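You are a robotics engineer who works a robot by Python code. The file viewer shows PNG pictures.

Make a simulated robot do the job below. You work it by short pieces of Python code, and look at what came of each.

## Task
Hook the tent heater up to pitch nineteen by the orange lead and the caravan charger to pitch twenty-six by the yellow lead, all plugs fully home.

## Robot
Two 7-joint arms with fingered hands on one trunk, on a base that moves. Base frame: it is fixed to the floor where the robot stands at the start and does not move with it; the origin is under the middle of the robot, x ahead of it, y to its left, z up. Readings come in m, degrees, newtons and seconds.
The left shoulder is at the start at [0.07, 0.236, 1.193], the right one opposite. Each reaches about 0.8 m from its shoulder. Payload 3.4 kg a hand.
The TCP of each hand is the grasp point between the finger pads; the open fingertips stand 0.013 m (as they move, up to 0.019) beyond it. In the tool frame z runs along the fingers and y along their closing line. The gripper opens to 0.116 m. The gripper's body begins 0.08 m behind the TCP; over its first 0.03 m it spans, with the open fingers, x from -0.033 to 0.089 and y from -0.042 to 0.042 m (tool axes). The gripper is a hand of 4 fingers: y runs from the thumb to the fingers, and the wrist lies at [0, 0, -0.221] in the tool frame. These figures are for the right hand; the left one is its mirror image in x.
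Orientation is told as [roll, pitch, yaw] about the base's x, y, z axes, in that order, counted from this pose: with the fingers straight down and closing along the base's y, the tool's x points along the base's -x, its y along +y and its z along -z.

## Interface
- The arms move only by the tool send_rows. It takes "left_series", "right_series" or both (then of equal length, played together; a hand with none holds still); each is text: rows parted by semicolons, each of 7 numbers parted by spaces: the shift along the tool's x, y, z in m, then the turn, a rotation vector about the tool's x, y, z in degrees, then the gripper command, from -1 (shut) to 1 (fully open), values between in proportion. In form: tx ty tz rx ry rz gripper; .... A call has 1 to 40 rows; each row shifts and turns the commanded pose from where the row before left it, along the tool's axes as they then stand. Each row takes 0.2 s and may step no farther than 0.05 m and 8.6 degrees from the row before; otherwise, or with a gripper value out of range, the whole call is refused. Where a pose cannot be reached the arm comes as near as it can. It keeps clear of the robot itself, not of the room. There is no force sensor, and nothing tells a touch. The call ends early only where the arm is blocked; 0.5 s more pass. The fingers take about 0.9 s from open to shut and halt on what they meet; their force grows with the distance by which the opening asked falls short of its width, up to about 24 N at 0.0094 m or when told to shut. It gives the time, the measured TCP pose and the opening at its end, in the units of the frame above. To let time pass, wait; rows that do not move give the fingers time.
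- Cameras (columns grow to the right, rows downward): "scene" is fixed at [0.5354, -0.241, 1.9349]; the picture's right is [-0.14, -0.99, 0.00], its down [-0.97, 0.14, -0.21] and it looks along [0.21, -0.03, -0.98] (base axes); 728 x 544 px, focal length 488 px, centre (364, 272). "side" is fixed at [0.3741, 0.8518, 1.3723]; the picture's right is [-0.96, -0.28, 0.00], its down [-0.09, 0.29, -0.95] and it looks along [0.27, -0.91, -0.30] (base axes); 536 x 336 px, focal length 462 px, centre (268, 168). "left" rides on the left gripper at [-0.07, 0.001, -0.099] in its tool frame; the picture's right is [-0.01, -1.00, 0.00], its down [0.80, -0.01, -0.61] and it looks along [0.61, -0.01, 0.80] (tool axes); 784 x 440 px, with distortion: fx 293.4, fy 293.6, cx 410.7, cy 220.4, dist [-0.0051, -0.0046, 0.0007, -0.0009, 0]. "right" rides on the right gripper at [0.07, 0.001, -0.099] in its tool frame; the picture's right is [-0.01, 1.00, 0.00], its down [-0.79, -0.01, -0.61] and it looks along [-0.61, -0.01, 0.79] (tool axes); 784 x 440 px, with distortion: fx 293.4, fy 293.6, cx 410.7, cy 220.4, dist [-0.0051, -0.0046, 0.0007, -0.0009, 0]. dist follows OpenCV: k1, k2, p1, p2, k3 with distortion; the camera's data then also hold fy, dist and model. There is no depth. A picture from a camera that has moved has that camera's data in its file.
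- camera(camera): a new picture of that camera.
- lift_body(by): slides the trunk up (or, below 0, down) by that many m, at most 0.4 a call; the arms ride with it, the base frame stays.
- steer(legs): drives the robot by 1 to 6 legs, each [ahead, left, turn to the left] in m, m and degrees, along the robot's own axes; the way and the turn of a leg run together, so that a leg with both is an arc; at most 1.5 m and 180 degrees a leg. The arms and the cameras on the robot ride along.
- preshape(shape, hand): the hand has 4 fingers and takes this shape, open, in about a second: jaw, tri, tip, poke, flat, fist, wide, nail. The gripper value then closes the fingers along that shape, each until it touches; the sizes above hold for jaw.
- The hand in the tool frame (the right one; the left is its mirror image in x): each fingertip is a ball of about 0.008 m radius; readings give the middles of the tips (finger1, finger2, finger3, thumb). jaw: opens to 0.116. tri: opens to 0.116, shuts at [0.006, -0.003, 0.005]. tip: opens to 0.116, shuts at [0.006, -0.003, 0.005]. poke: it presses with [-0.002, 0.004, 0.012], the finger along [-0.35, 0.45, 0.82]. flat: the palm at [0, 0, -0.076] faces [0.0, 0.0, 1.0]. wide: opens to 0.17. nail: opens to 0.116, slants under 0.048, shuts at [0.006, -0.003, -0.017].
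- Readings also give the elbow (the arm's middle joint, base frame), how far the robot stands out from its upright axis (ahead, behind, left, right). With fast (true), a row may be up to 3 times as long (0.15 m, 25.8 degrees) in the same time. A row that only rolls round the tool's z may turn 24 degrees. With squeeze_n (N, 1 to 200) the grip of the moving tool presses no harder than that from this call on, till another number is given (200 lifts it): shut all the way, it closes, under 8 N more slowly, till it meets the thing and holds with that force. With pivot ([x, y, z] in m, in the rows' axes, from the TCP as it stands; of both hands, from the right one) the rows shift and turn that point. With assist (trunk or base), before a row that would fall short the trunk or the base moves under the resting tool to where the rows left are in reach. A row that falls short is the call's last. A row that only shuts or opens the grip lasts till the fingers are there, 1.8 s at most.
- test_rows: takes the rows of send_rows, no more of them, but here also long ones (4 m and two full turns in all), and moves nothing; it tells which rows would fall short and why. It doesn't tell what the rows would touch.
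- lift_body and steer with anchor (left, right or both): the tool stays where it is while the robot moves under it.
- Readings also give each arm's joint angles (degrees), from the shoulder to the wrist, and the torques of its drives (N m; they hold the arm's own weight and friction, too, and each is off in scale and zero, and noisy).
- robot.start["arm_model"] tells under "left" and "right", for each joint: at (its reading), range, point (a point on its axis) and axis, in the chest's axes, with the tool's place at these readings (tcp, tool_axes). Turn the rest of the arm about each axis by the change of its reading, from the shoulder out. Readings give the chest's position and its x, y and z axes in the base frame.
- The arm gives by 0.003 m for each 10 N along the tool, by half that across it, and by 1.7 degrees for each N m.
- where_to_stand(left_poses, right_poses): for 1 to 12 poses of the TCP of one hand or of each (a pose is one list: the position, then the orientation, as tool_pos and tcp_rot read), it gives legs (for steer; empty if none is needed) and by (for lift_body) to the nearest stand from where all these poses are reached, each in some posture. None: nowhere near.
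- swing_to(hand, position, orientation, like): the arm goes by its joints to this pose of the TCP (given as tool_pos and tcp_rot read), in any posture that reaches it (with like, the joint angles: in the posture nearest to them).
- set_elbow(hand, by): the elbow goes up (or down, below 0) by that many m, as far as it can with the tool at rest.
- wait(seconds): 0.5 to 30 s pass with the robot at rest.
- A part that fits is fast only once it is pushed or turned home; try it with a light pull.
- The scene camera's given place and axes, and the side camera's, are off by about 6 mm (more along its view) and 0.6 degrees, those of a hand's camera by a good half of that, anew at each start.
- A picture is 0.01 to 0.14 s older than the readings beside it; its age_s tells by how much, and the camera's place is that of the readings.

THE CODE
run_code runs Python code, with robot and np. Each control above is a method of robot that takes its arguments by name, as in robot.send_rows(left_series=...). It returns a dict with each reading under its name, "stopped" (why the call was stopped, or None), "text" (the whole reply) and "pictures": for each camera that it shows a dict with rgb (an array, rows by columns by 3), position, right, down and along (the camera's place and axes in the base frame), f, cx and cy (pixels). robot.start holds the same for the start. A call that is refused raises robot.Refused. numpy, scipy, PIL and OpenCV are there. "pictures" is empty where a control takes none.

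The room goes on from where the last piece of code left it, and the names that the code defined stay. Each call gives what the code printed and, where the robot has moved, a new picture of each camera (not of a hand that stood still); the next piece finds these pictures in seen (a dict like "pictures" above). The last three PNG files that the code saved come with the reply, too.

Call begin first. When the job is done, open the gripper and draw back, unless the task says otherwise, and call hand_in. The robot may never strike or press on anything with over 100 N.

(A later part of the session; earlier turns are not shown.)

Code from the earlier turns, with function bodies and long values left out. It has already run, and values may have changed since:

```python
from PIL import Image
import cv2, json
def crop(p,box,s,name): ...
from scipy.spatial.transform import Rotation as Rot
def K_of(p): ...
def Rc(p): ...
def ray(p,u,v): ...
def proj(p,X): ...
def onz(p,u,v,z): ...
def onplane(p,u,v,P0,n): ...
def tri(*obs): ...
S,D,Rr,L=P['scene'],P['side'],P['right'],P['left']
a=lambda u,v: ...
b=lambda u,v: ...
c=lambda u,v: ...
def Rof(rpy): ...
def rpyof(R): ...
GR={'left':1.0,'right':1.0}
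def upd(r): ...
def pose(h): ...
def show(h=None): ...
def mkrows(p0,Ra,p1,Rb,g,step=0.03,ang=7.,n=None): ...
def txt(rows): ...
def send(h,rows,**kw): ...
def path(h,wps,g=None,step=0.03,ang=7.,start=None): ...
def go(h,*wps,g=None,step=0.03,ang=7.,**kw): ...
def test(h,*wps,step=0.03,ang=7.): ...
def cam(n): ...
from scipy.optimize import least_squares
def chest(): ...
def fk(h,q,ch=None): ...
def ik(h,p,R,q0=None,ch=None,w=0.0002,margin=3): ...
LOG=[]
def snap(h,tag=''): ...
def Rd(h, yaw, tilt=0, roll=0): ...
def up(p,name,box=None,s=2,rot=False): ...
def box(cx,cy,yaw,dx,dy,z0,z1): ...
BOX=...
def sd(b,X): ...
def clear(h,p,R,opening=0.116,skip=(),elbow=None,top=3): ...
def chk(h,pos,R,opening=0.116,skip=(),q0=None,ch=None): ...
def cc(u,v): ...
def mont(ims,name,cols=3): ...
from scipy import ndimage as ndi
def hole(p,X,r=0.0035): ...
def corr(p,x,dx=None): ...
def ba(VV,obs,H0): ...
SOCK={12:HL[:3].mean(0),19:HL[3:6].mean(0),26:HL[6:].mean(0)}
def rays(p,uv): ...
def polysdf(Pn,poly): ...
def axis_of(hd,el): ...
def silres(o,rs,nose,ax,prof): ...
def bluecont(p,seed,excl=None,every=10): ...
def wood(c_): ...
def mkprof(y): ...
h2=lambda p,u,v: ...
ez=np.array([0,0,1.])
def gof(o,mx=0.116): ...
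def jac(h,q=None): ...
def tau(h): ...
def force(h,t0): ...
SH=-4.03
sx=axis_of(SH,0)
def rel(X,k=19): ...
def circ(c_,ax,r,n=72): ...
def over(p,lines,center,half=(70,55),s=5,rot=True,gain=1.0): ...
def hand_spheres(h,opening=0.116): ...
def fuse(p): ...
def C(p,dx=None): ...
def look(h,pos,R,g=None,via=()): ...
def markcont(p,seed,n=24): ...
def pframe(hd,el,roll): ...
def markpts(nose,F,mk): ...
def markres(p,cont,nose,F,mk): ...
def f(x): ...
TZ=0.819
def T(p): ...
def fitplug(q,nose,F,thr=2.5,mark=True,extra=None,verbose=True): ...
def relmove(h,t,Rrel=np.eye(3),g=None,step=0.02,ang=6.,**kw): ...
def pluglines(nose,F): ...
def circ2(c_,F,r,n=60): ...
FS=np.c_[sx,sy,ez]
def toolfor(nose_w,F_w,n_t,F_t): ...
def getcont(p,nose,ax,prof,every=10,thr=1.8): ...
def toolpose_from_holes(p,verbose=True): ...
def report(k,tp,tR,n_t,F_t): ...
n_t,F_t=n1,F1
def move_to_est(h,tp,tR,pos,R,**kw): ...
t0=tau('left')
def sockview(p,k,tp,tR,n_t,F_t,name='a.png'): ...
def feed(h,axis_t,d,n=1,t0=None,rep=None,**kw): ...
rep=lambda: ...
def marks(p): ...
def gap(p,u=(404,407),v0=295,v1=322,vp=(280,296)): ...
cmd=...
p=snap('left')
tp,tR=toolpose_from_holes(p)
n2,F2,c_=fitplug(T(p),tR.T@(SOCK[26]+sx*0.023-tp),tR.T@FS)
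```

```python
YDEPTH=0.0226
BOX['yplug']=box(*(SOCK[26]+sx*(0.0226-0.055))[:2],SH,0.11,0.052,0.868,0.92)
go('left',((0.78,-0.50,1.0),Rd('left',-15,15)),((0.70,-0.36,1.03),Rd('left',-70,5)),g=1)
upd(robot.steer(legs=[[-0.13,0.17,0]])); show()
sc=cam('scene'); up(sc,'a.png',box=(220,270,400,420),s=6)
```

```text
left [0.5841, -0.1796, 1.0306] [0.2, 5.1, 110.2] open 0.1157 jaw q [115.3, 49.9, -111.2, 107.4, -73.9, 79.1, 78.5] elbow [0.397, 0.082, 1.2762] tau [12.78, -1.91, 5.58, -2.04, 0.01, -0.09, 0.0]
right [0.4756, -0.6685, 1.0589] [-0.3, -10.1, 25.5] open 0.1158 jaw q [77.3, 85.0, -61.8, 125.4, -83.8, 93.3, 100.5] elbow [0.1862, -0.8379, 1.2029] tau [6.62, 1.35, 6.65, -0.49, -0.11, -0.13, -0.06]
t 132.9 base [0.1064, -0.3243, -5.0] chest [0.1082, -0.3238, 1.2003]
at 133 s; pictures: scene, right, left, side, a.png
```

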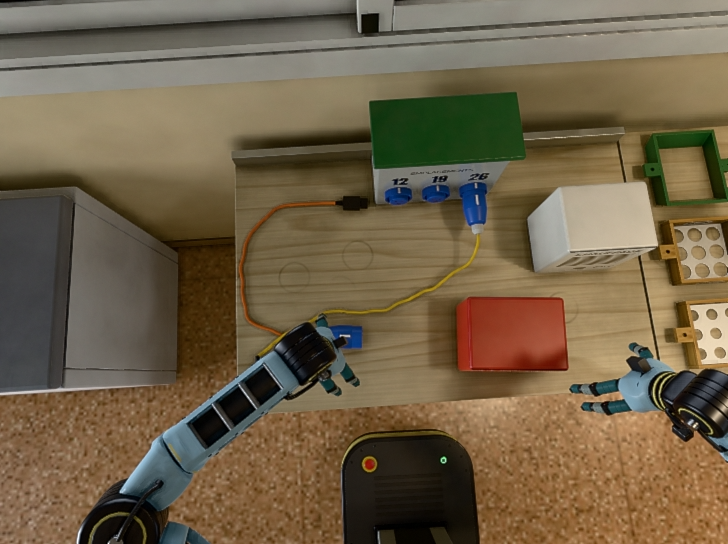

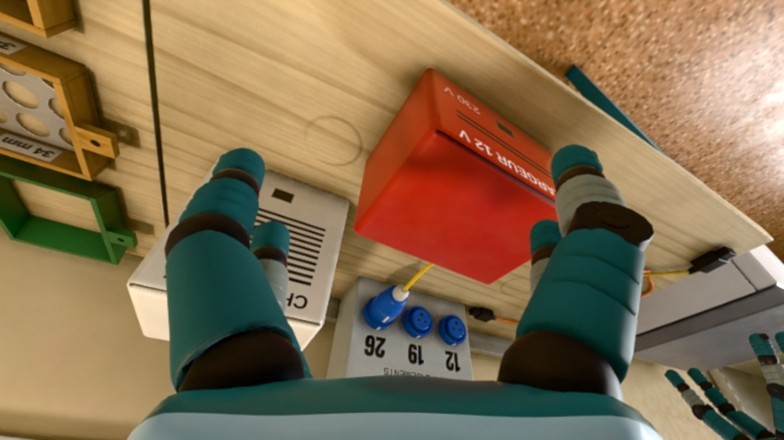

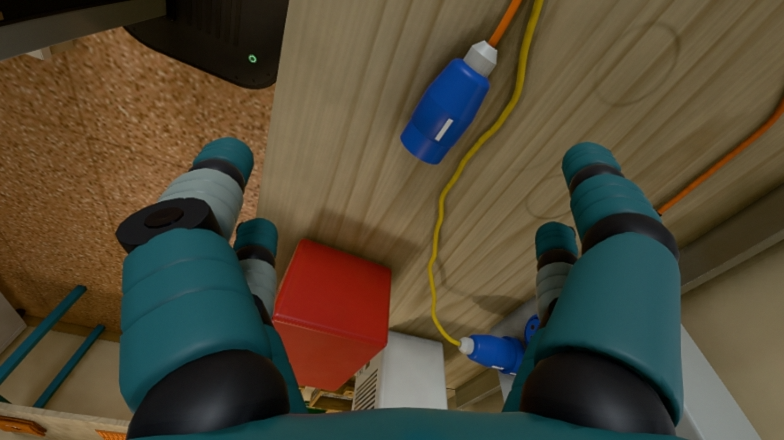

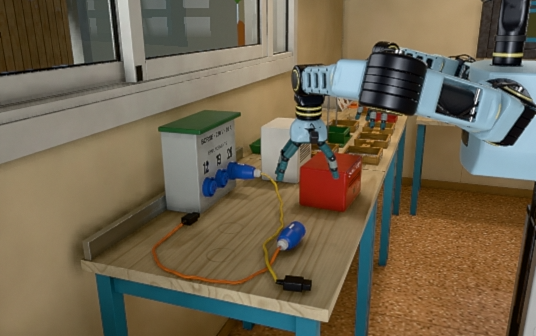

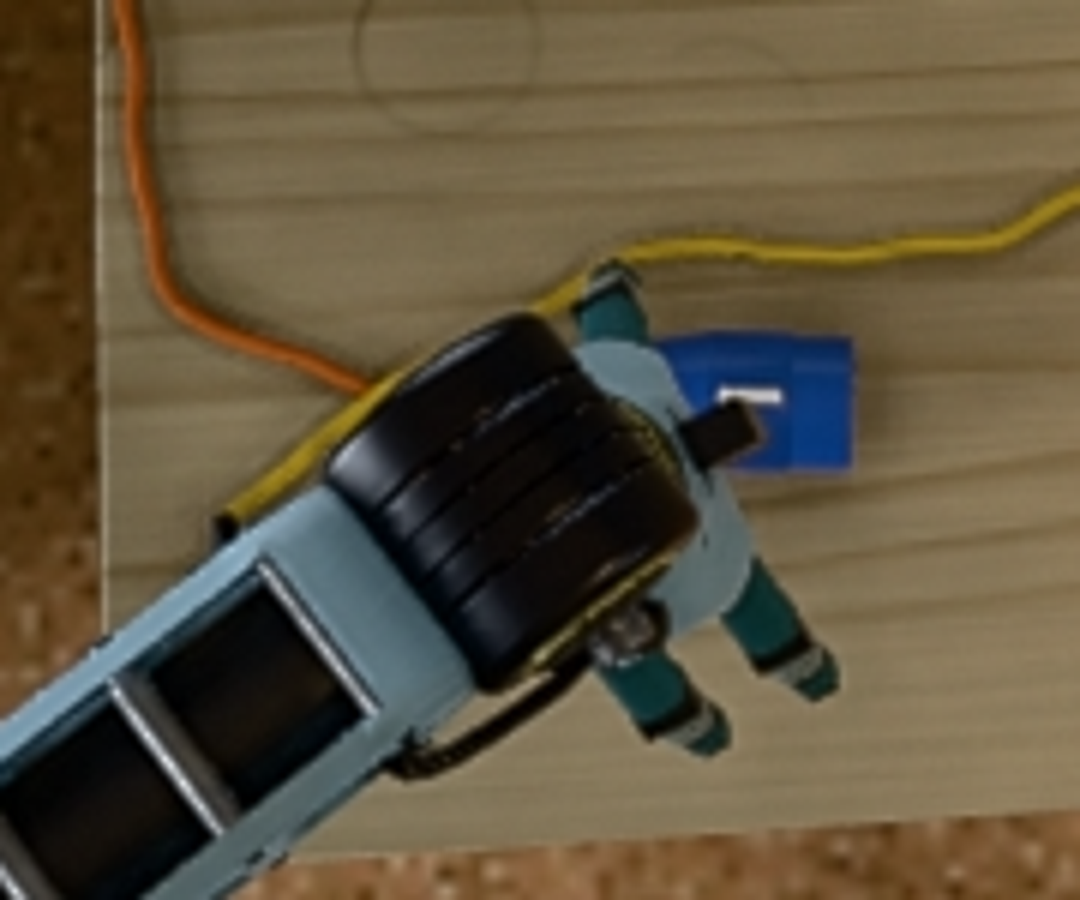

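```python
print(onz(S,177,320,0),onz(S,67,300,0.72))
views=[((0.565,-0.02,0.875),-15,25),((0.575,-0.02,0.875),-90,10),((0.575,-0.018,0.875),-178,0)]
q=None
for pos,yaw,tilt in views: q=chk('left',pos,Rd('left',yaw,tilt),q0=q)
Y=[]
go('left',((0.57,-0.04,0.97),Rd('left',-40,15)))
for pos,yaw,tilt in views: Y.append(look('left',pos,Rd('left',yaw,tilt)))
show('left')
def upg(p,name,box,s=4,gamma=0.6,rot=True):
    im=(255*(p['rgb']/255.)**gamma).astype(np.uint8); im=Image.fromarray(im).crop(box); im=im.resize((int(im.width*s),int(im.height*s)),Image.BICUBIC)
    if rot: im=im.rotate(180)
    if name: im.save(name)
    return im
for i,n in enumerate('abc'): upg(Y[i],n+'.png',(290,60,530,260),s=5,rot=False)
```

```text
[0.8556 0.4641 0.    ] [0.8257 0.4727 0.72  ]
[ 0.565 -0.02   0.875] [ 100.   89. -125.  124. -120.   48.  126.] 0.0 0.0 el [0.25 0.18 1.19] [(0.033, 'table', 'tip'), (0.355, 'charger', 'fing'), (0.421, 'socks', 'tip')]
[ 0.575 -0.02   0.875] [  97.   73. -117.  101.  -83.   64.   30.] 0.0 0.0 el [0.32 0.15 1.2 ] [(0.038, 'table', 'tip'), (0.395, 'pillar', 'fing'), (0.395, 'socks', 'fing')]
[ 0.575 -0.018  0.875] [  99.   68. -120.  104.  -92.   69.  -48.] 0.0 0.0 el [0.34 0.14 1.21] [(0.041, 'table', 'tip'), (0.357, 'charger', 'fing'), (0.38, 'roof', 'cam')]
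left [0.5737, -0.0197, 0.8742] [0.0, 0.2, 2.1] open 0.1157 jaw q [97.5, 69.6, -118.1, 105.1, -92.9, 69.1, -47.7] elbow [0.3349, 0.1439, 1.2089] tau [11.05, -0.59, 5.38, -0.26, -0.03, -0.02, -0.02]
t 143.9 base [0.1064, -0.3243, -5.0] chest [0.1111, -0.3248, 1.2041]
at 144 s; pictures: scene, left, side, a.png, b.png, c.png
```

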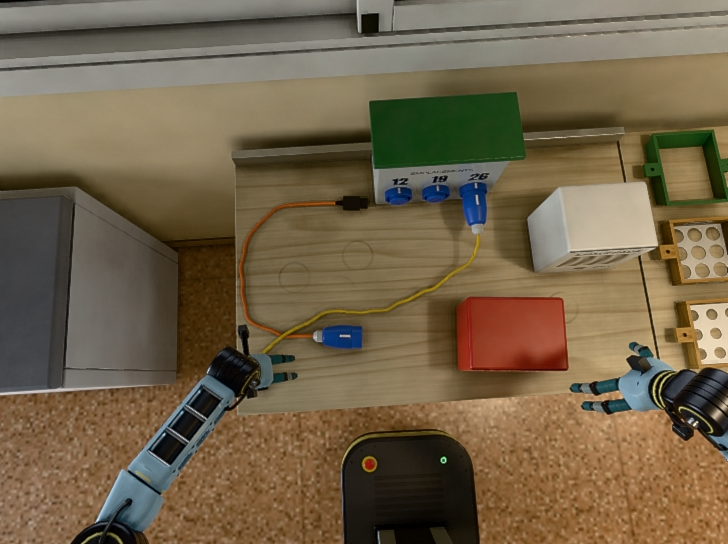

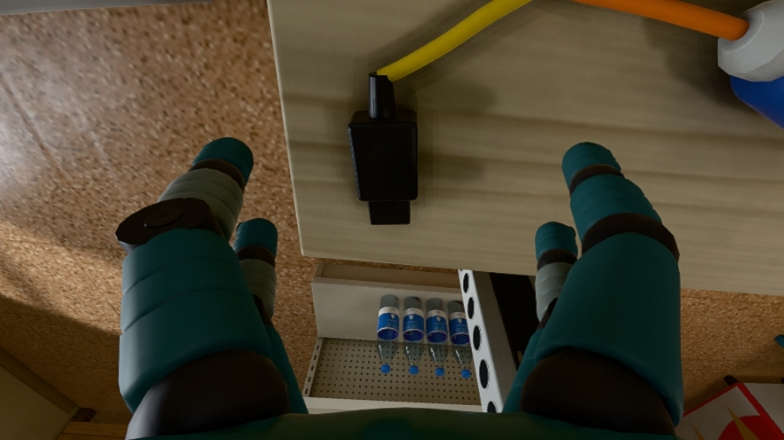

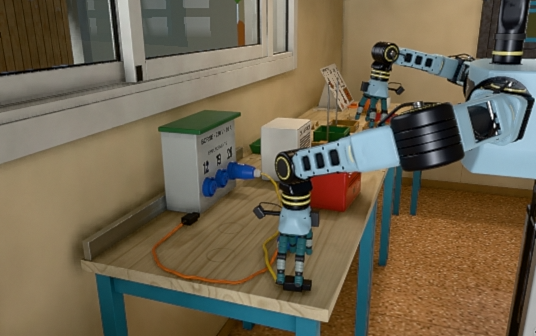

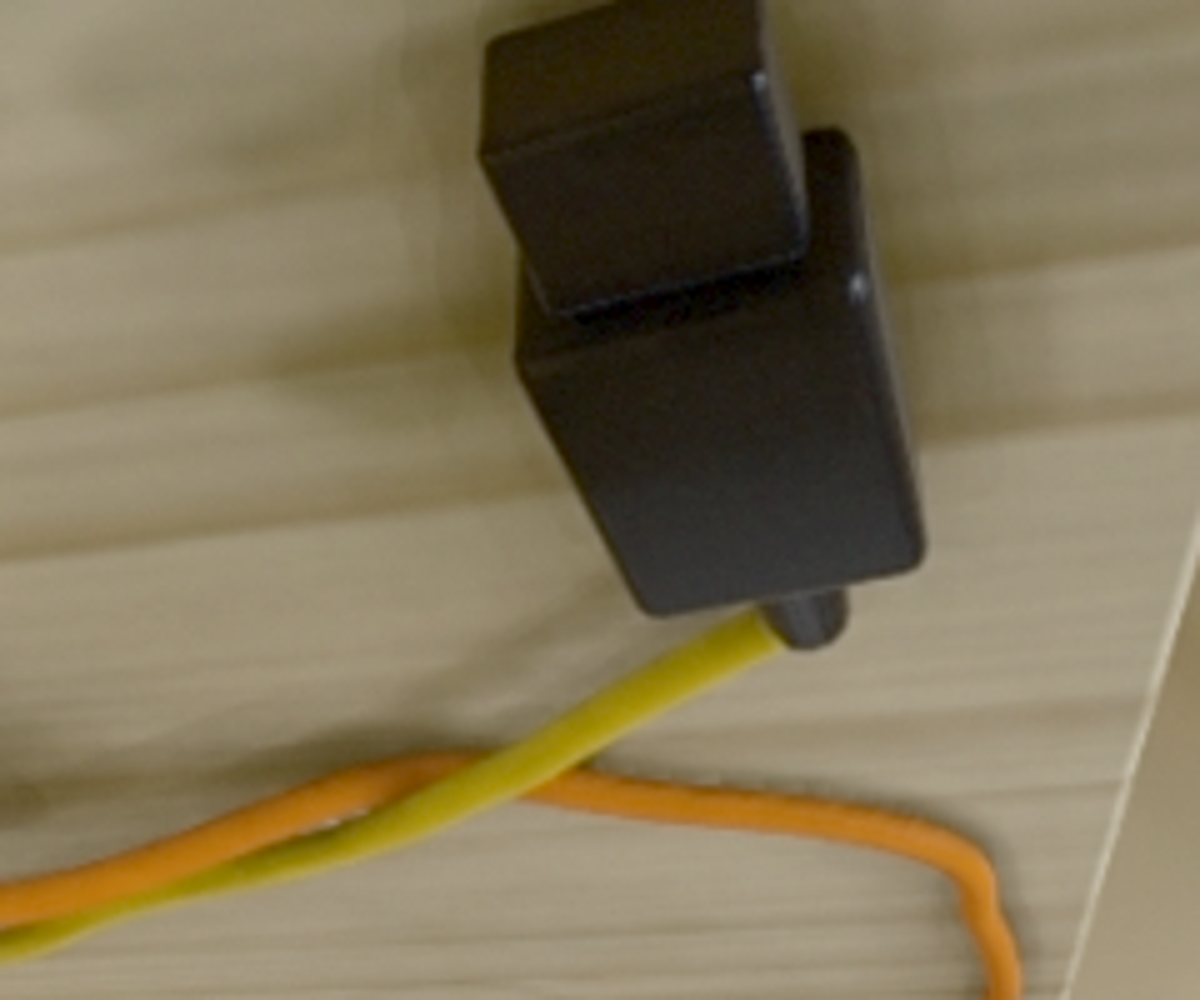

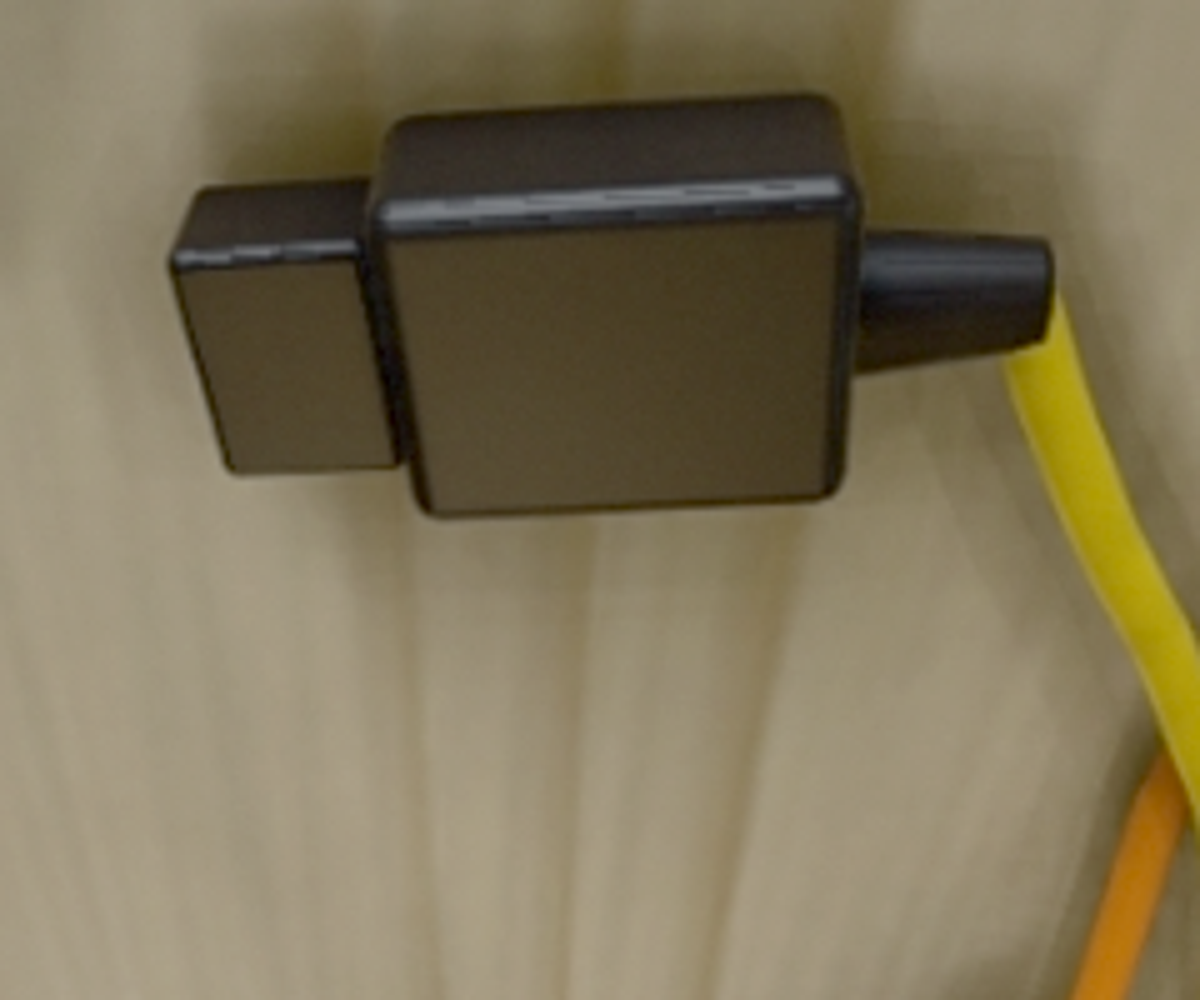

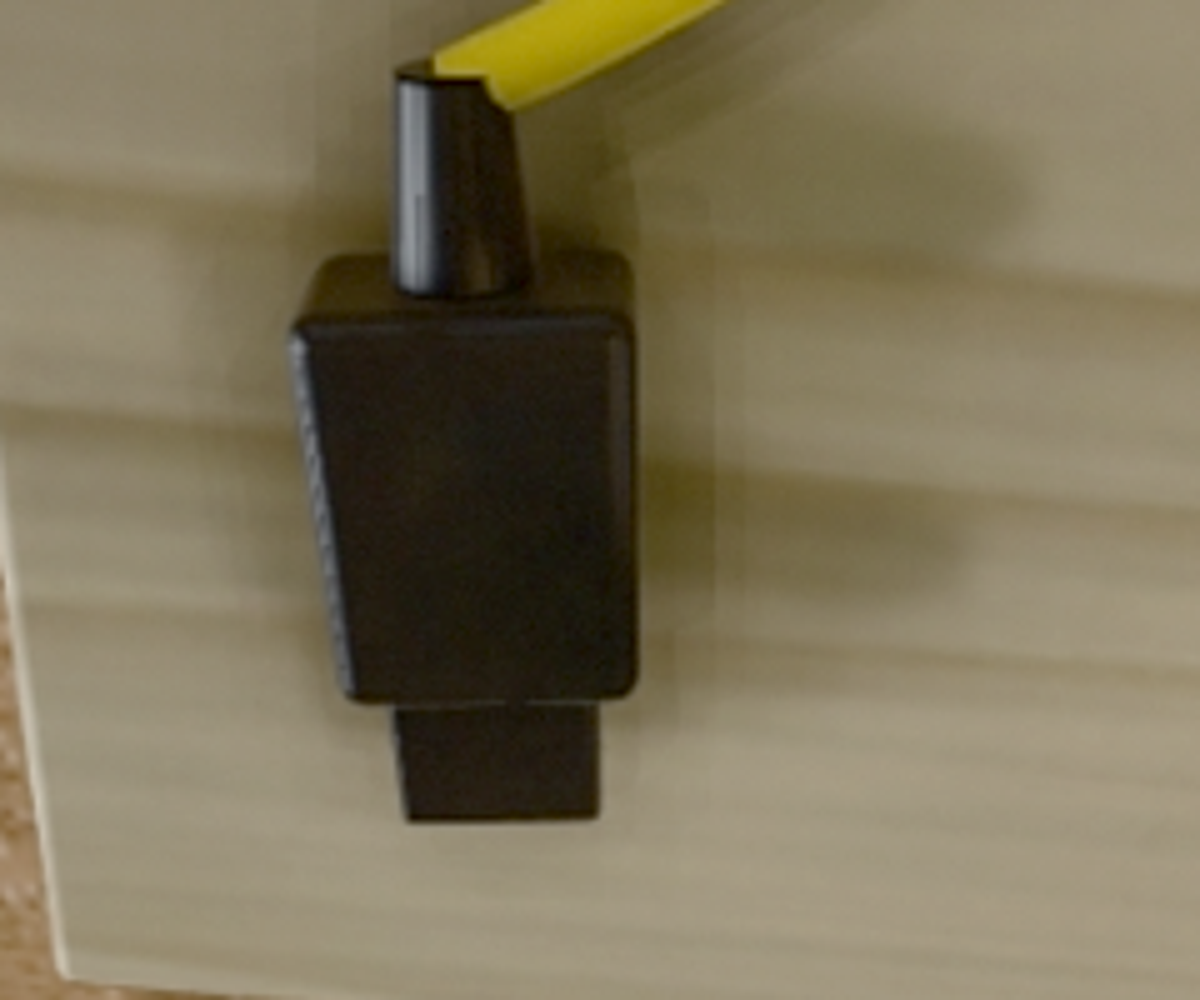

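```python
def rbox(X,c_,h,r):
    d=np.abs(X-c_)-(h-r); return np.linalg.norm(np.maximum(d,0),axis=-1)+np.minimum(d.max(-1),0)-r
def iecsdf(X,m):
    nl,nw,nh,bl,bw,bh=m
    return np.minimum(rbox(X,np.array([-nl/2-0.002,0,0]),np.array([nl/2+0.002,nw/2,nh/2]),0.001),rbox(X,np.array([-nl-bl/2,0,0]),np.array([bl/2,bw/2,bh/2]),0.002))
def conesdf(X,m):
    s_=-X[...,0]-(m[0]+m[3]); r=np.hypot(X[...,1],X[...,2]); return np.maximum(r-(0.006-0.1*np.clip(s_,0,0.018)),np.maximum(-s_,s_-0.018))
def sil(o,rs,nose,F,fn):
    o=(o-nose)@F; rs=rs@F; t0=(rs@(np.array([-0.03,0,0])-o))[:,None]; ts=t0+np.linspace(-0.05,0.05,101)[None]
    for it in range(3):
        d=fn(o+rs[:,None,:]*ts[...,None]); k=d.argmin(1); tb=ts[np.arange(len(k)),k][:,None]; ts=tb+np.linspace(-1,1,11)[None]*(0.001/5**it)
    return d.min(1)
def iecbox(nose,F,m,which):
    nl,nw,nh,bl,bw,bh=m; x0,x1,w,h_=(0,-nl,nw/2,nh/2) if which==0 else (-nl,-nl-bl,bw/2,bh/2)
    return np.array([nose+F@np.array([x,y,z]) for x in (x0,x1) for y,z in ((-w,-h_),(w,-h_),(w,h_),(-w,h_))])
def ieclines(nose,F,m):
    out=[]
    for wh in (0,1):
        B=iecbox(nose,F,m,wh); out+=[B[[0,1,2,3,0,4,5,1]],B[[2,6,5,6,7,4,7,3]]]
    return out
def ieccont(q,nose,F,m,rng=5,step=4,fingers=False):
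    # edge points found along the normals of the model's outline
    U_=4; mask=np.zeros((440*U_,784*U_),np.uint8)
    for wh in (0,1):
        uv=(proj(q,iecbox(nose,F,m,wh))+0.5)*U_-0.5; cv2.fillConvexPoly(mask,cv2.convexHull(uv.round().astype(np.int32)),1)
    cs,_=cv2.findContours(mask,cv2.RETR_EXTERNAL,cv2.CHAIN_APPROX_NONE); c_=(max(cs,key=len)[:,0,:].astype(float)+0.5)/U_-0.5
    cs_=ndi.gaussian_filter1d(c_,3,axis=0,mode='wrap'); tg=np.roll(cs_,-4,0)-np.roll(cs_,4,0); nr=np.c_[-tg[:,1],tg[:,0]]; nr/=np.linalg.norm(nr,axis=1)[:,None]+1e-9
    im=q['rgb'].astype(np.float32); ts=np.arange(-rng-2,rng+2.01,0.25); out=[]
    for pt,n_ in zip(cs_[::step*U_],nr[::step*U_]):
        a_=pt+n_*1.5
        if not(8<pt[0]<776 and 8<pt[1]<432): continue
        if mask[int((a_[1]+0.5)*U_),int((a_[0]+0.5)*U_)]: n_=-n_
        xy=pt+ts[:,None]*n_; col=np.stack([ndi.map_coordinates(im[...,k],[xy[:,1],xy[:,0]],order=1) for k in range(3)],1)
        g=col[:,:2].mean(1); dg=g[8:]-g[:-8]; dg=dg[4:-4]; k=dg.argmax(); 
        if dg[k]<12 or k in (0,len(dg)-1): continue
        k+=8; lo,hi=g[k-6],g[k+6]; co=col[k+6]
        if lo>0.6*hi or co[0]<0.8*co[1]: continue
        th=(lo+hi)/2; j=[i for i in range(k-6,k+6) if g[i]<th<=g[i+1]]
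        if not j: continue
        j=j[-1]; w_=(th-g[j])/(g[j+1]-g[j]); out.append(xy[j]*(1-w_)+xy[j+1]*w_)
    out=np.array(out); d=sil(q['position'],rays(q,out),nose,F,lambda X:conesdf(X,m))
    return out[d>0.0015]
cy=[C(p) for p in Y]; uu=lambda u,v:(290+u/5-0.4,60+v/5-0.4)
A_=tri((cy[0],*uu(480,155)),(cy[1],*uu(228,474)),(cy[2],*uu(600,821)))[0]; B_=tri((cy[0],*uu(768,72)),(cy[1],*uu(170,262)),(cy[2],*uu(406,823)))[0]
A2=tri((cy[0],*uu(645,620)),(cy[1],*uu(840,500)),(cy[2],*uu(634,318)))[0]; B2=tri((cy[0],*uu(928,568)),(cy[1],*uu(858,190)),(cy[2],*uu(292,322)))[0]
print(A_,B_,A2,B2)
nose=(A_+B_)/2-ez*0.008; d_=(A_+B_)/2-(A2+B2)/2; hd_=np.degrees(np.arctan2(d_[1],d_[0])); F=pframe(hd_,0,0); m=np.array([0.018,0.023,0.016,0.04,0.032,0.022]); print(nose,hd_)
x=np.r_[nose*1000,hd_,0,0,m*1000,np.zeros(6*len(Y))]+1e-3
def camsof(x,Ys): return [C(p,np.r_[x[12+6*i:15+6*i]/1000,np.radians(x[15+6*i:18+6*i])]) for i,p in enumerate(Ys)]
def iecmulti(x,Ys,fixm=None):
    for rng in (6,3):
        cs=camsof(x,Ys); cons=[ieccont(q,x[:3]/1000,pframe(*x[3:6]),x[6:12]/1000,rng) for q in cs]
        def f(x):
            cs=camsof(x,Ys); F=pframe(*x[3:6]); d=x[12:].reshape(-1,6)
            return np.concatenate([sil(q['position'],rays(q,c_),x[:3]/1000,F,lambda X:iecsdf(X,x[6:12]/1000))*1000/0.2 for q,c_ in zip(cs,cons)]+[(d[:,:3]/0.6).ravel(),(d[:,3:]/0.08).ravel()]+([] if fixm is None else [(x[6:12]-fixm*1000)/0.02]))
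        so=least_squares(f,x,loss='soft_l1',max_nfev=15); x=so.x
    print([len(c_) for c_ in cons],x[:12].round(2),'rms',np.sqrt(np.mean(so.fun**2)).round(2)); print(np.sqrt(np.diag(np.linalg.inv(so.jac.T@so.jac)))[:12].round(2)); return x
xy_=iecmulti(x,Y)
mont([over(q,ieclines(xy_[:3]/1000,pframe(*xy_[3:6]),xy_[6:12]/1000),xy_[:3]/1000+np.array([0.03,0,0]),half=(100,90),s=2.5,rot=False,gain=2) for q in camsof(xy_,Y)],'a.png')
```

```text
[ 0.5382 -0.0216  0.8374] [0.5367 0.0005 0.8373] [ 0.5973 -0.0215  0.84  ] [0.5949 0.0089 0.8399]
[ 0.5374 -0.0106  0.8293] -175.82027757900846
[80, 92, 77] [ 537.3   -10.69  831.22 -176.05    1.15   -0.23   18.14   22.24   15.11   40.94   30.43   22.62] rms 1.17
[0.41 0.5  0.72 0.1  0.24 0.3  0.15 0.15 0.24 0.23 0.17 0.25]
at 144 s; pictures: a.png
```

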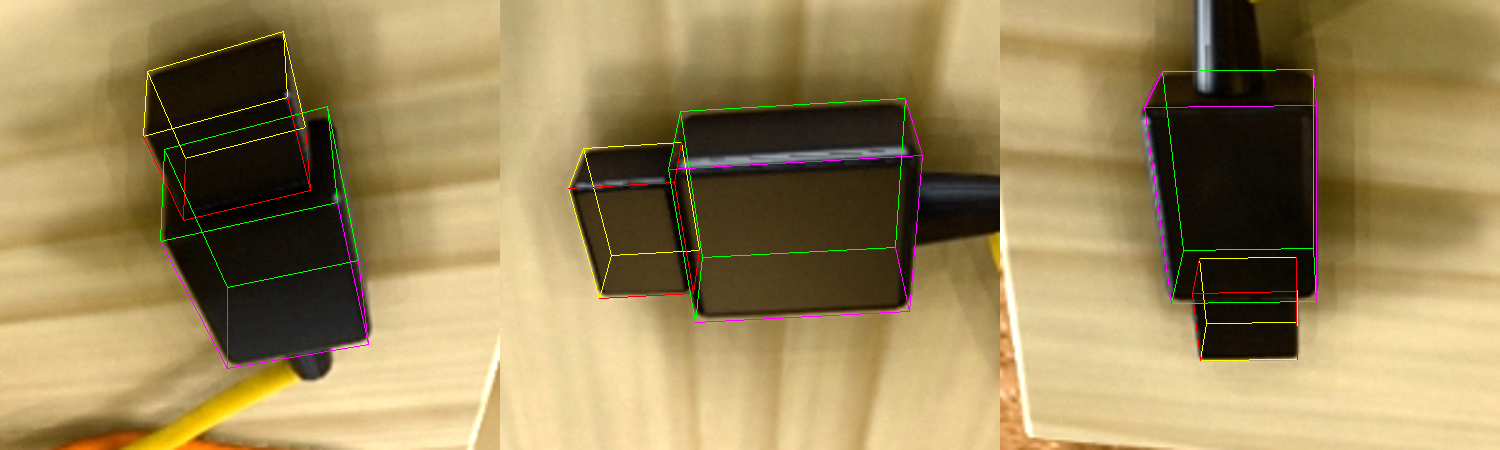

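```python
IM=np.array([0.018,0.0221,0.015,0.0408,0.0303,0.0223])
go('left',((0.575,-0.015,0.92),Rd('left',-176,20)))
ims=[]
for shp in ('tri','tip'):
    r=upd(robot.preshape(shape=shp,hand='left')); GR['left']=1; print(shp,r['left_opening'],r['left_fingertips'])
    for o in (0.05,0.03):
        r=send('left',[[0]*6+[gof(o)]]); print(o,r['left_opening'],r['left_fingertips'])
    ims+= [Image.fromarray(snap('left')['rgb']),upg(cam('side'),None,(230,140,370,300),s=2.75,gamma=0.8,rot=False)]
mont(ims,'a.png',2)
```

```text
tri 0.1157 [[-0.0195, 0.0654, 0.005], [0.0191, 0.0661, 0.0047], [0.0185, -0.0662, 0.0055], [-0.0192, -0.0662, 0.0033]]
0.05 0.0492 [[-0.0195, 0.0329, 0.0045], [0.0197, 0.0334, 0.005], [0.0194, -0.0334, 0.0054], [-0.0187, -0.0329, 0.0052]]
0.03 0.029 [[-0.0194, 0.0216, 0.0048], [0.0184, 0.0232, 0.0053], [0.019, -0.0221, 0.0036], [-0.0187, -0.0239, 0.0051]]
tip 0.1144 [[-0.0188, 0.0636, 0.0056], [0.0184, 0.0647, 0.0048], [0.0195, -0.0635, 0.0047], [-0.0181, -0.065, 0.0052]]
0.05 0.0497 [[-0.0193, 0.0317, 0.0059], [0.019, 0.032, 0.0051], [0.0188, -0.0322, 0.0051], [-0.0196, -0.0336, 0.0038]]
0.03 0.0306 [[-0.0196, 0.0218, 0.004], [0.0194, 0.0224, 0.004], [0.0191, -0.0215, 0.0044], [-0.0199, -0.0219, 0.004]]
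at 153 s; pictures: scene, left, side, a.png
```

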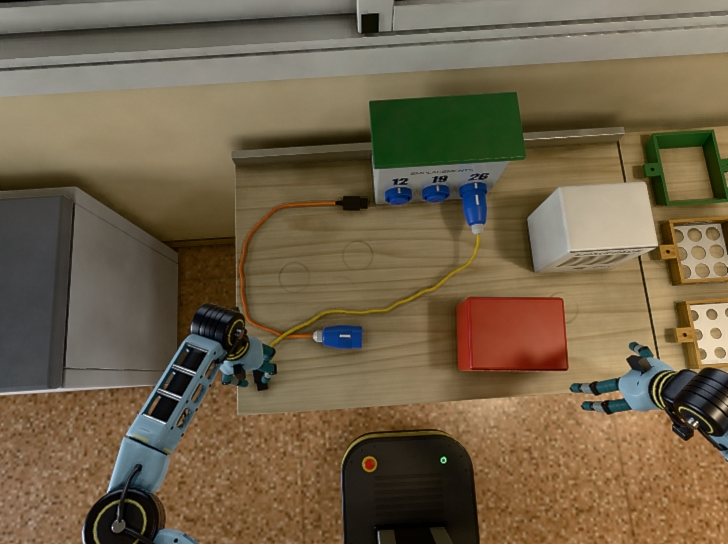

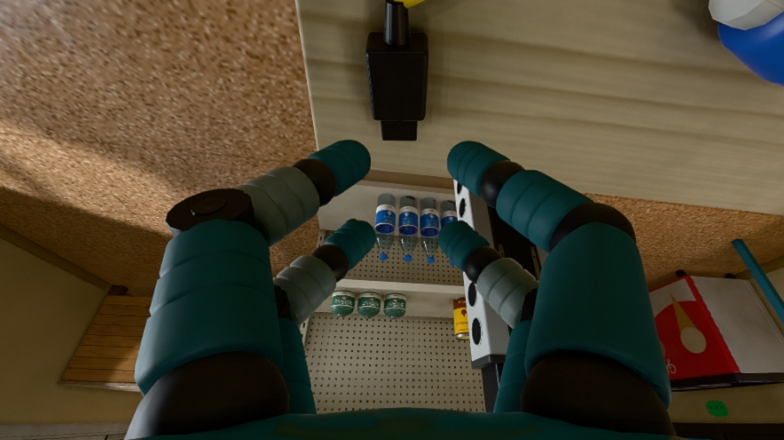

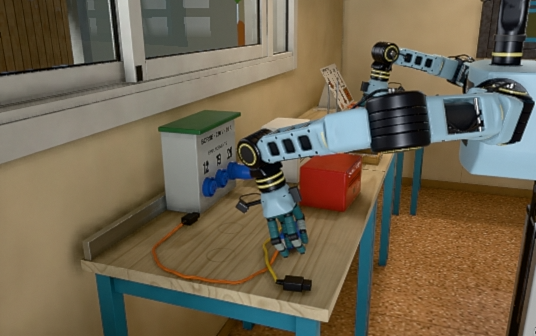

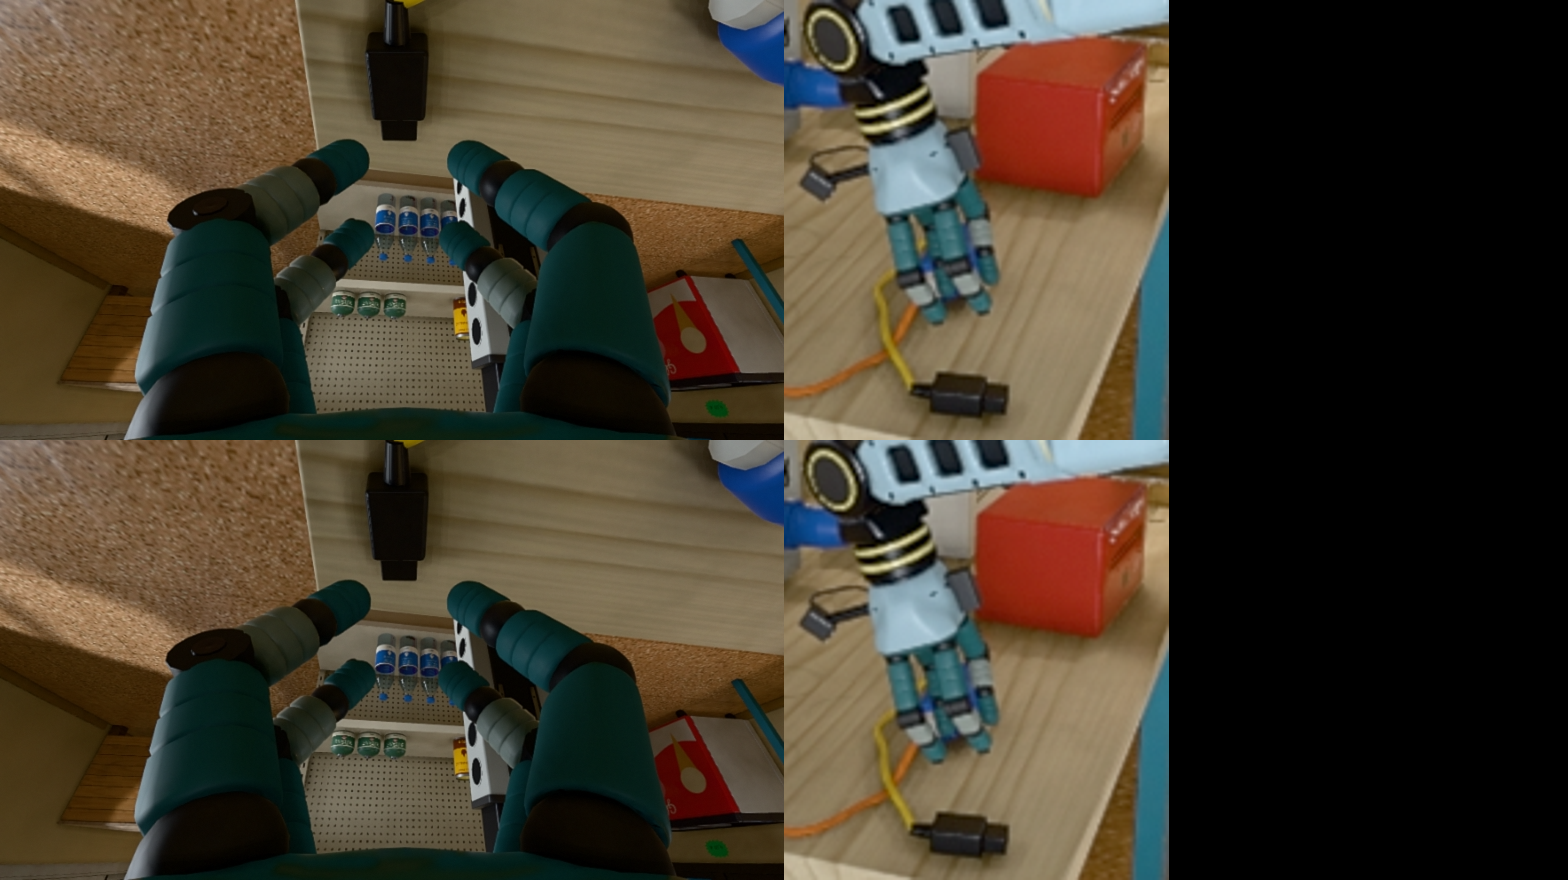

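```python
upd(robot.preshape(shape='jaw',hand='left')); GR['left']=1
BOX['charger']=box(0.5835,-0.556,-8.5,0.144,0.196,TZ,0.944)
def chat(x,y,hd,z=1.2): return np.array([x+0.003,y,z]),Rot.from_euler('z',hd,degrees=True).as_matrix()
for st in [(0.106,-0.324,-5),(0.08,-0.42,-5),(0.08,-0.5,-5),(0.04,-0.45,-5)]:
    print(st); ch=chat(*st)
    chk('left',(0.588,-0.007,0.836),Rd('left',-176,12),0.04,ch=ch,q0=[95,60,-110,100,-90,70,-40])
    chk('left',(0.478,-0.54,0.858),Rd('left',-8.5,12),0.04,ch=ch,q0=[80,10,-95,90,-100,70,160])
    chk('left',(0.43,-0.533,0.858),Rd('left',-8.5,12),0.04,ch=ch,q0=[80,10,-95,90,-100,70,160])
    chk('right',(0.60,-0.58,0.957),Rd('right',40,10),0.06,ch=ch,q0=[80,40,-70,80,-100,90,80])
```

```text
(0.106, -0.324, -5)
[ 0.588 -0.007  0.836] [  87.   58. -112.   83.  -82.   75.  -58.] 0.0 0.0 el [0.38 0.11 1.18] [(-0.002, 'table', 'tip'), (0.354, 'roof', 'wrist'), (0.374, 'pillar', 'wrist')]
[ 0.478 -0.54   0.858] [  58.  -20.  -83.   66. -136.   91.  169.] 0.0 0.0 el [ 0.4  -0.23  1.07] [(0.006, 'charger', 'tip'), (0.02, 'table', 'tip'), (0.236, 'heater', 'tip')]
[ 0.43  -0.533  0.858] [  45.  -19.  -77.   77. -151.  101.  169.] 0.0 0.0 el [ 0.37 -0.23  1.03] [(0.028, 'table', 'tip'), (0.055, 'charger', 'tip'), (0.283, 'heater', 'block')]
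[ 0.6   -0.58   0.957] [  72.   52.  -72.   99. -100.   86.   90.] 0.0 0.0 el [ 0.32 -0.78  1.15] [(-0.004, 'charger', 'tip'), (0.09, 'heater', 'fing'), (0.12, 'table', 'tip')]
(0.08, -0.42, -5)
[ 0.588 -0.007  0.836] [  84.   58. -110.   64.  -78.   78.  -78.] 0.0 0.0 el [0.35 0.01 1.17] [(-0.002, 'table', 'tip'), (0.354, 'roof', 'wrist'), (0.374, 'pillar', 'wrist')]
[ 0.478 -0.54   0.858] [  57.    2.  -81.   90. -135.   94.  169.] 0.0 0.0 el [ 0.4  -0.23  1.06] [(0.006, 'charger', 'tip'), (0.02, 'table', 'tip'), (0.236, 'heater', 'tip')]
[ 0.43  -0.533  0.858] [  45.    1.  -76.   99. -146.  104.  169.] 0.0 0.0 el [ 0.37 -0.23  1.01] [(0.028, 'table', 'tip'), (0.055, 'charger', 'tip'), (0.283, 'heater', 'block')]
[ 0.6   -0.58   0.957] [  74.   35.  -74.   91. -104.   87.   99.] 0.0 0.0 el [ 0.35 -0.81  1.14] [(-0.004, 'charger', 'tip'), (0.09, 'heater', 'fing'), (0.12, 'table', 'tip')]
(0.08, -0.5, -5)
[ 0.588 -0.007  0.836] [  80.   57. -107.   46.  -76.   80.  -94.] 0.0 0.0 el [ 0.36 -0.07  1.16] [(-0.002, 'table', 'tip'), (0.354, 'roof', 'wrist'), (0.374, 'pillar', 'wrist')]
[ 0.478 -0.54   0.858] [  56.   18.  -81.  106. -133.   94.  169.] 0.0 0.0 el [ 0.4  -0.23  1.06] [(0.006, 'charger', 'tip'), (0.02, 'table', 'tip'), (0.236, 'heater', 'tip')]
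[ 0.43  -0.533  0.858] [  44.   18.  -75.  115. -143.  104.  169.] 0.0 0.0 el [ 0.37 -0.23  1.01] [(0.028, 'table', 'tip'), (0.055, 'charger', 'tip'), (0.283, 'heater', 'block')]
[ 0.6   -0.58   0.957] [  75.   22.  -76.   86. -107.   88.  106.] 0.0 0.0 el [ 0.38 -0.84  1.14] [(-0.004, 'charger', 'tip'), (0.09, 'heater', 'fing'), (0.12, 'table', 'tip')]
(0.04, -0.45, -5)
[ 0.588 -0.007  0.836] [  78.   45. -104.   35.  -76.   82.  -92.] 0.0 0.0 el [ 0.35 -0.06  1.15] [(-0.002, 'table', 'tip'), (0.354, 'roof', 'wrist'), (0.374, 'pillar', 'wrist')]
[ 0.478 -0.54   0.858] [  69.    8.  -90.   89. -122.   84.  169.] 0.0 0.0 el [ 0.39 -0.23  1.1 ] [(0.006, 'charger', 'tip'), (0.02, 'table', 'tip'), (0.236, 'heater', 'tip')]
[ 0.43  -0.533  0.858] [  54.    9.  -79.   99. -136.   97.  169.] 0.0 0.0 el [ 0.36 -0.22  1.04] [(0.028, 'table', 'tip'), (0.055, 'charger', 'tip'), (0.283, 'heater', 'block')]
[ 0.6   -0.58   0.957] [  77.   24.  -75.   76. -105.   86.   95.] 0.0 0.0 el [ 0.34 -0.8   1.15] [(-0.004, 'charger', 'tip'), (0.09, 'heater', 'fing'), (0.12, 'table', 'tip')]
at 154 s; pictures: scene, left, side
```

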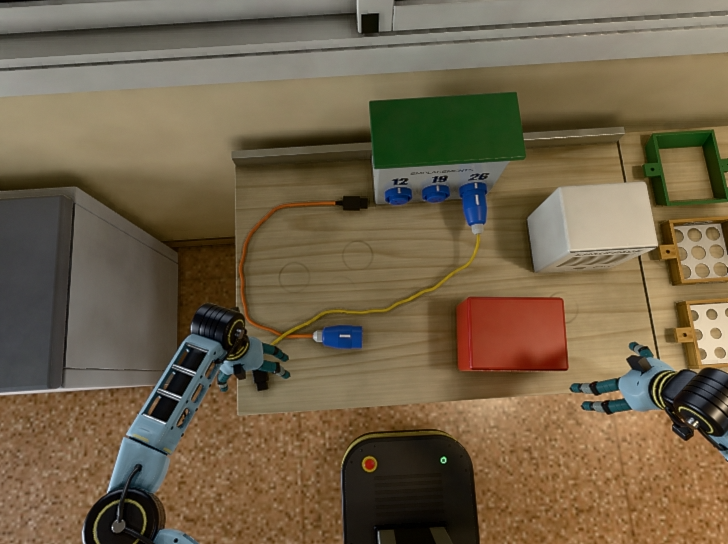

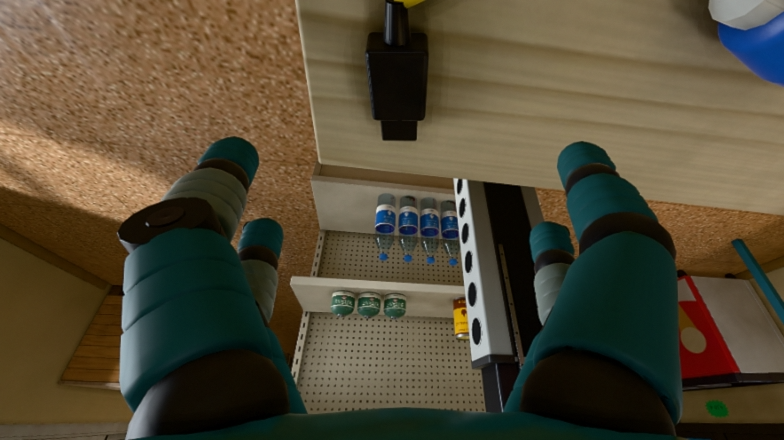

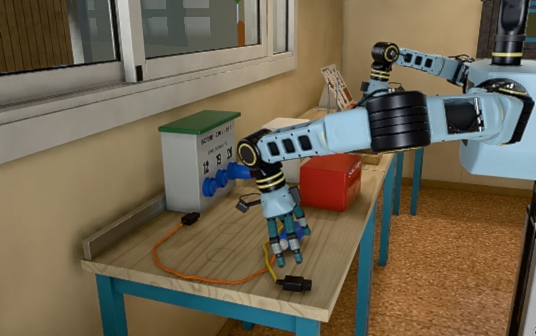

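```python
print('shelf floor corner',onz(L,345,219,0),'freezer',onz(L,712,345,0),onz(L,683,370,0))
pl=C(snap('left')); print('shelf corner',tri((L,338,232),(pl,311,178)),tri((L,315,321),(pl,290,278)))
print('freezer top corner',tri((L,745,340),(pl,690,276)))
up(L,'a.png',s=1.5)
for st in [(0.03,-0.62,20),(0.05,-0.6,15),(0.02,-0.55,10),(0.06,-0.68,25)]:
    print(st); ch=chat(*st)
    chk('left',(0.478,-0.54,0.858),Rd('left',-8.5,12),0.04,ch=ch,q0=[80,10,-95,90,-100,70,150])
    chk('left',(0.43,-0.533,0.858),Rd('left',-8.5,12),0.04,ch=ch,q0=[80,10,-95,90,-100,70,150])
    chk('right',(0.60,-0.58,0.957),Rd('right',40,10),0.06,ch=ch,q0=[80,40,-70,80,-100,90,80])
```

```text
shelf floor corner [-0.3627  0.3513  0.    ] freezer [-1.547  -2.3178  0.    ] [-1.9402 -2.3175  0.    ]
shelf corner (array([-0.3344,  0.3491,  0.1395]), array([0.0061, 0.0061])) (array([-0.3727,  0.3482,  0.5846]), array([0.0053, 0.0053]))
freezer top corner (array([-1.3383, -2.4074,  0.0788]), array([0.0316, 0.0316]))
(0.03, -0.62, 20)
[ 0.478 -0.54   0.858] [  80.    5. -102.   85. -109.   70.  147.] 0.0 0.0 el [ 0.27 -0.29  1.15] [(0.006, 'charger', 'tip'), (0.02, 'table', 'tip'), (0.236, 'heater', 'tip')]
[ 0.43  -0.533  0.858] [  81.   11. -103.   99. -113.   71.  155.] 0.0 0.0 el [ 0.26 -0.26  1.15] [(0.028, 'table', 'tip'), (0.055, 'charger', 'tip'), (0.283, 'heater', 'block')]
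[ 0.6   -0.58   0.957] [  74.   38.  -72.   90. -108.   88.  119.] 0.0 0.0 el [ 0.44 -0.88  1.14] [(-0.004, 'charger', 'tip'), (0.09, 'heater', 'fing'), (0.12, 'table', 'tip')]
(0.05, -0.6, 15)
[ 0.478 -0.54   0.858] [  81.   10. -103.   94. -112.   71.  156.] 0.0 0.0 el [ 0.31 -0.26  1.15] [(0.006, 'charger', 'tip'), (0.02, 'table', 'tip'), (0.236, 'heater', 'tip')]
[ 0.43  -0.533  0.858] [  80.   15. -104.  107. -116.   73.  164.] 0.0 0.0 el [ 0.3  -0.24  1.15] [(0.028, 'table', 'tip'), (0.055, 'charger', 'tip'), (0.283, 'heater', 'block')]
[ 0.6   -0.58   0.957] [  74.   35.  -73.   92. -108.   89.  119.] 0.0 0.0 el [ 0.44 -0.88  1.14] [(-0.004, 'charger', 'tip'), (0.09, 'heater', 'fing'), (0.12, 'table', 'tip')]
(0.02, -0.55, 10)
[ 0.478 -0.54   0.858] [  80.    5. -102.   85. -110.   72.  157.] 0.0 0.0 el [ 0.31 -0.26  1.15] [(0.006, 'charger', 'tip'), (0.02, 'table', 'tip'), (0.236, 'heater', 'tip')]
[ 0.43  -0.533  0.858] [  80.   10. -103.   98. -114.   74.  165.] 0.0 0.0 el [ 0.31 -0.24  1.15] [(0.028, 'table', 'tip'), (0.055, 'charger', 'tip'), (0.283, 'heater', 'block')]
[ 0.6   -0.58   0.957] [  75.   32.  -73.   83. -107.   87.  108.] 0.0 0.0 el [ 0.39 -0.85  1.15] [(-0.004, 'charger', 'tip'), (0.09, 'heater', 'fing'), (0.12, 'table', 'tip')]
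(0.06, -0.68, 25)
[ 0.478 -0.54   0.858] [  81.   12. -103.   93. -110.   69.  143.] 0.0 0.0 el [ 0.26 -0.3   1.15] [(0.006, 'charger', 'tip'), (0.02, 'table', 'tip'), (0.236, 'heater', 'tip')]
[ 0.43  -0.533  0.858] [  81.   18. -104.  106. -114.   70.  150.] 0.0 0.0 el [ 0.24 -0.27  1.15] [(0.028, 'table', 'tip'), (0.055, 'charger', 'tip'), (0.283, 'heater', 'block')]
[ 0.6   -0.58   0.957] [  73.   37.  -72.   94. -110.   90.  129.] 0.0 0.0 el [ 0.49 -0.9   1.14] [(-0.004, 'charger', 'tip'), (0.09, 'heater', 'fing'), (0.12, 'table', 'tip')]
at 154 s; pictures: a.png
```

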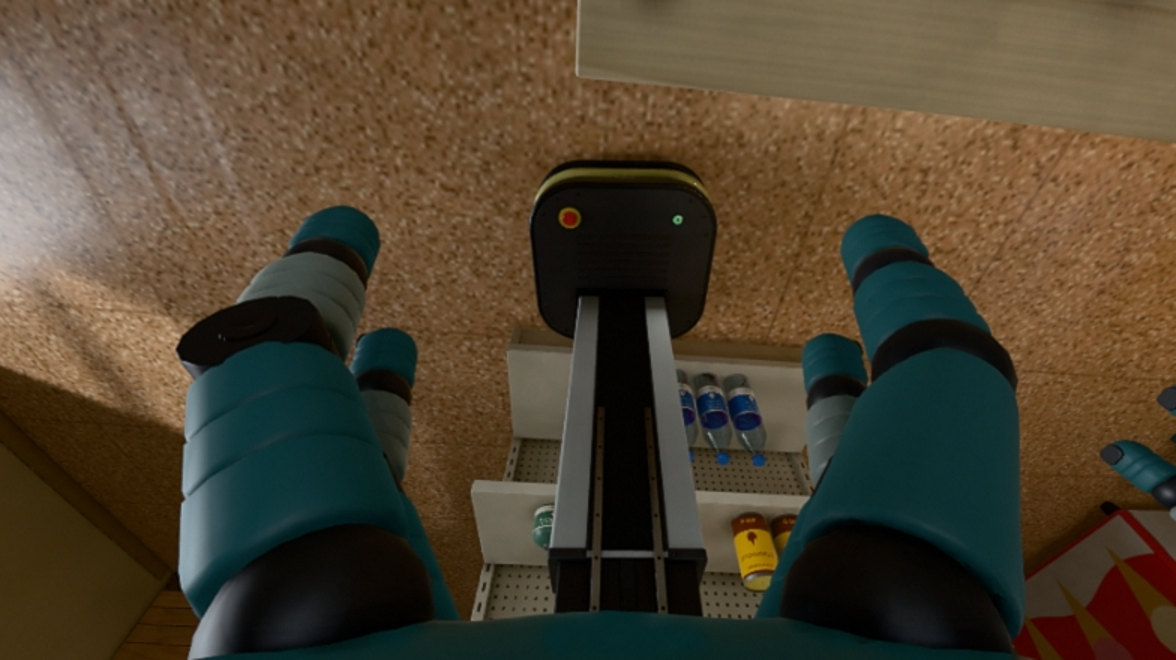

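```python
def fitiec(q,nose,F,rngs=(6,3),prior=(3,3),verbose=True):
    for rng in rngs:
        c_=ieccont(q,nose,F,IM,rng,step=3); rs=rays(q,c_)
        def f(x): return np.r_[sil(q['position'],rs,nose+x[:3]/1000,F@Rot.from_rotvec(np.radians(x[3:])).as_matrix(),lambda X:iecsdf(X,IM))*1000/0.15,x[:3]/prior[0],x[3:]/prior[1]]
        so=least_squares(f,np.zeros(6)+1e-3,loss='soft_l1',max_nfev=20); nose=nose+so.x[:3]/1000; F=F@Rot.from_rotvec(np.radians(so.x[3:])).as_matrix()
    if verbose: print('iec n',len(c_),'rms',np.sqrt(np.mean(so.fun**2)).round(2),'sig',np.sqrt(np.diag(np.linalg.inv(so.jac.T@so.jac))).round(2))
    return nose,F,c_
In=np.array([0.5373,-0.0107,0.8305]); IF=pframe(-176.05,0,0)
def iecgrasp(In,IF,hd,tilt=12,sf=0.032,dz=0.006):
    Rg=Rd('left',hd,tilt); return In-IF[:,0]*sf+ez*dz-Rg@np.array([0.019,0,0.005]),Rg
pg,Rg=iecgrasp(In,IF,-176.05); print(pg,(pg+Rg@np.array([-0.019,0,0.005])))
go('left',(pg+ez*0.04,Rg),g=gof(0.05)); go('left',(pg+ez*0.008,Rg),step=0.01); upd(robot.wait(seconds=0.5)); p=snap('left'); show('left')
tp,tR=pose('left'); n_t,F_t,c_=fitiec(T(p),tR.T@(In-tp),tR.T@IF)
print('want',Rg.T@(In-pg-ez*0.008),'got',n_t,'rot',np.degrees(Rot.from_matrix((Rg.T@IF).T@F_t).as_rotvec()))
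over(T(p),ieclines(n_t,F_t,IM),(410,190),half=(150,120),s=4,gain=2).save('a.png')
```

```text
[ 0.5888 -0.0071  0.8374] [ 0.6063 -0.0059  0.8286]
left [0.5897, -0.0074, 0.8443] [0.0, 11.8, 3.8] open 0.0496 jaw q [92.6, 57.9, -118.8, 84.9, -79.0, 73.4, -58.3] elbow [0.3829, 0.1071, 1.1963] tau [13.53, -0.19, 4.93, -0.93, 0.05, 0.13, 0.01]
t 157.2 base [0.1064, -0.3243, -5.0] chest [0.1107, -0.3234, 1.201]
iec n 90 rms 1.08 sig [0.12 0.07 0.11 0.26 0.17 0.09]
want [ 0.0474 -0.      0.0253] got [0.0467 0.0005 0.0233] rot [-0.3589  1.7223  0.4728]
at 157 s; pictures: scene, left, side, a.png
```

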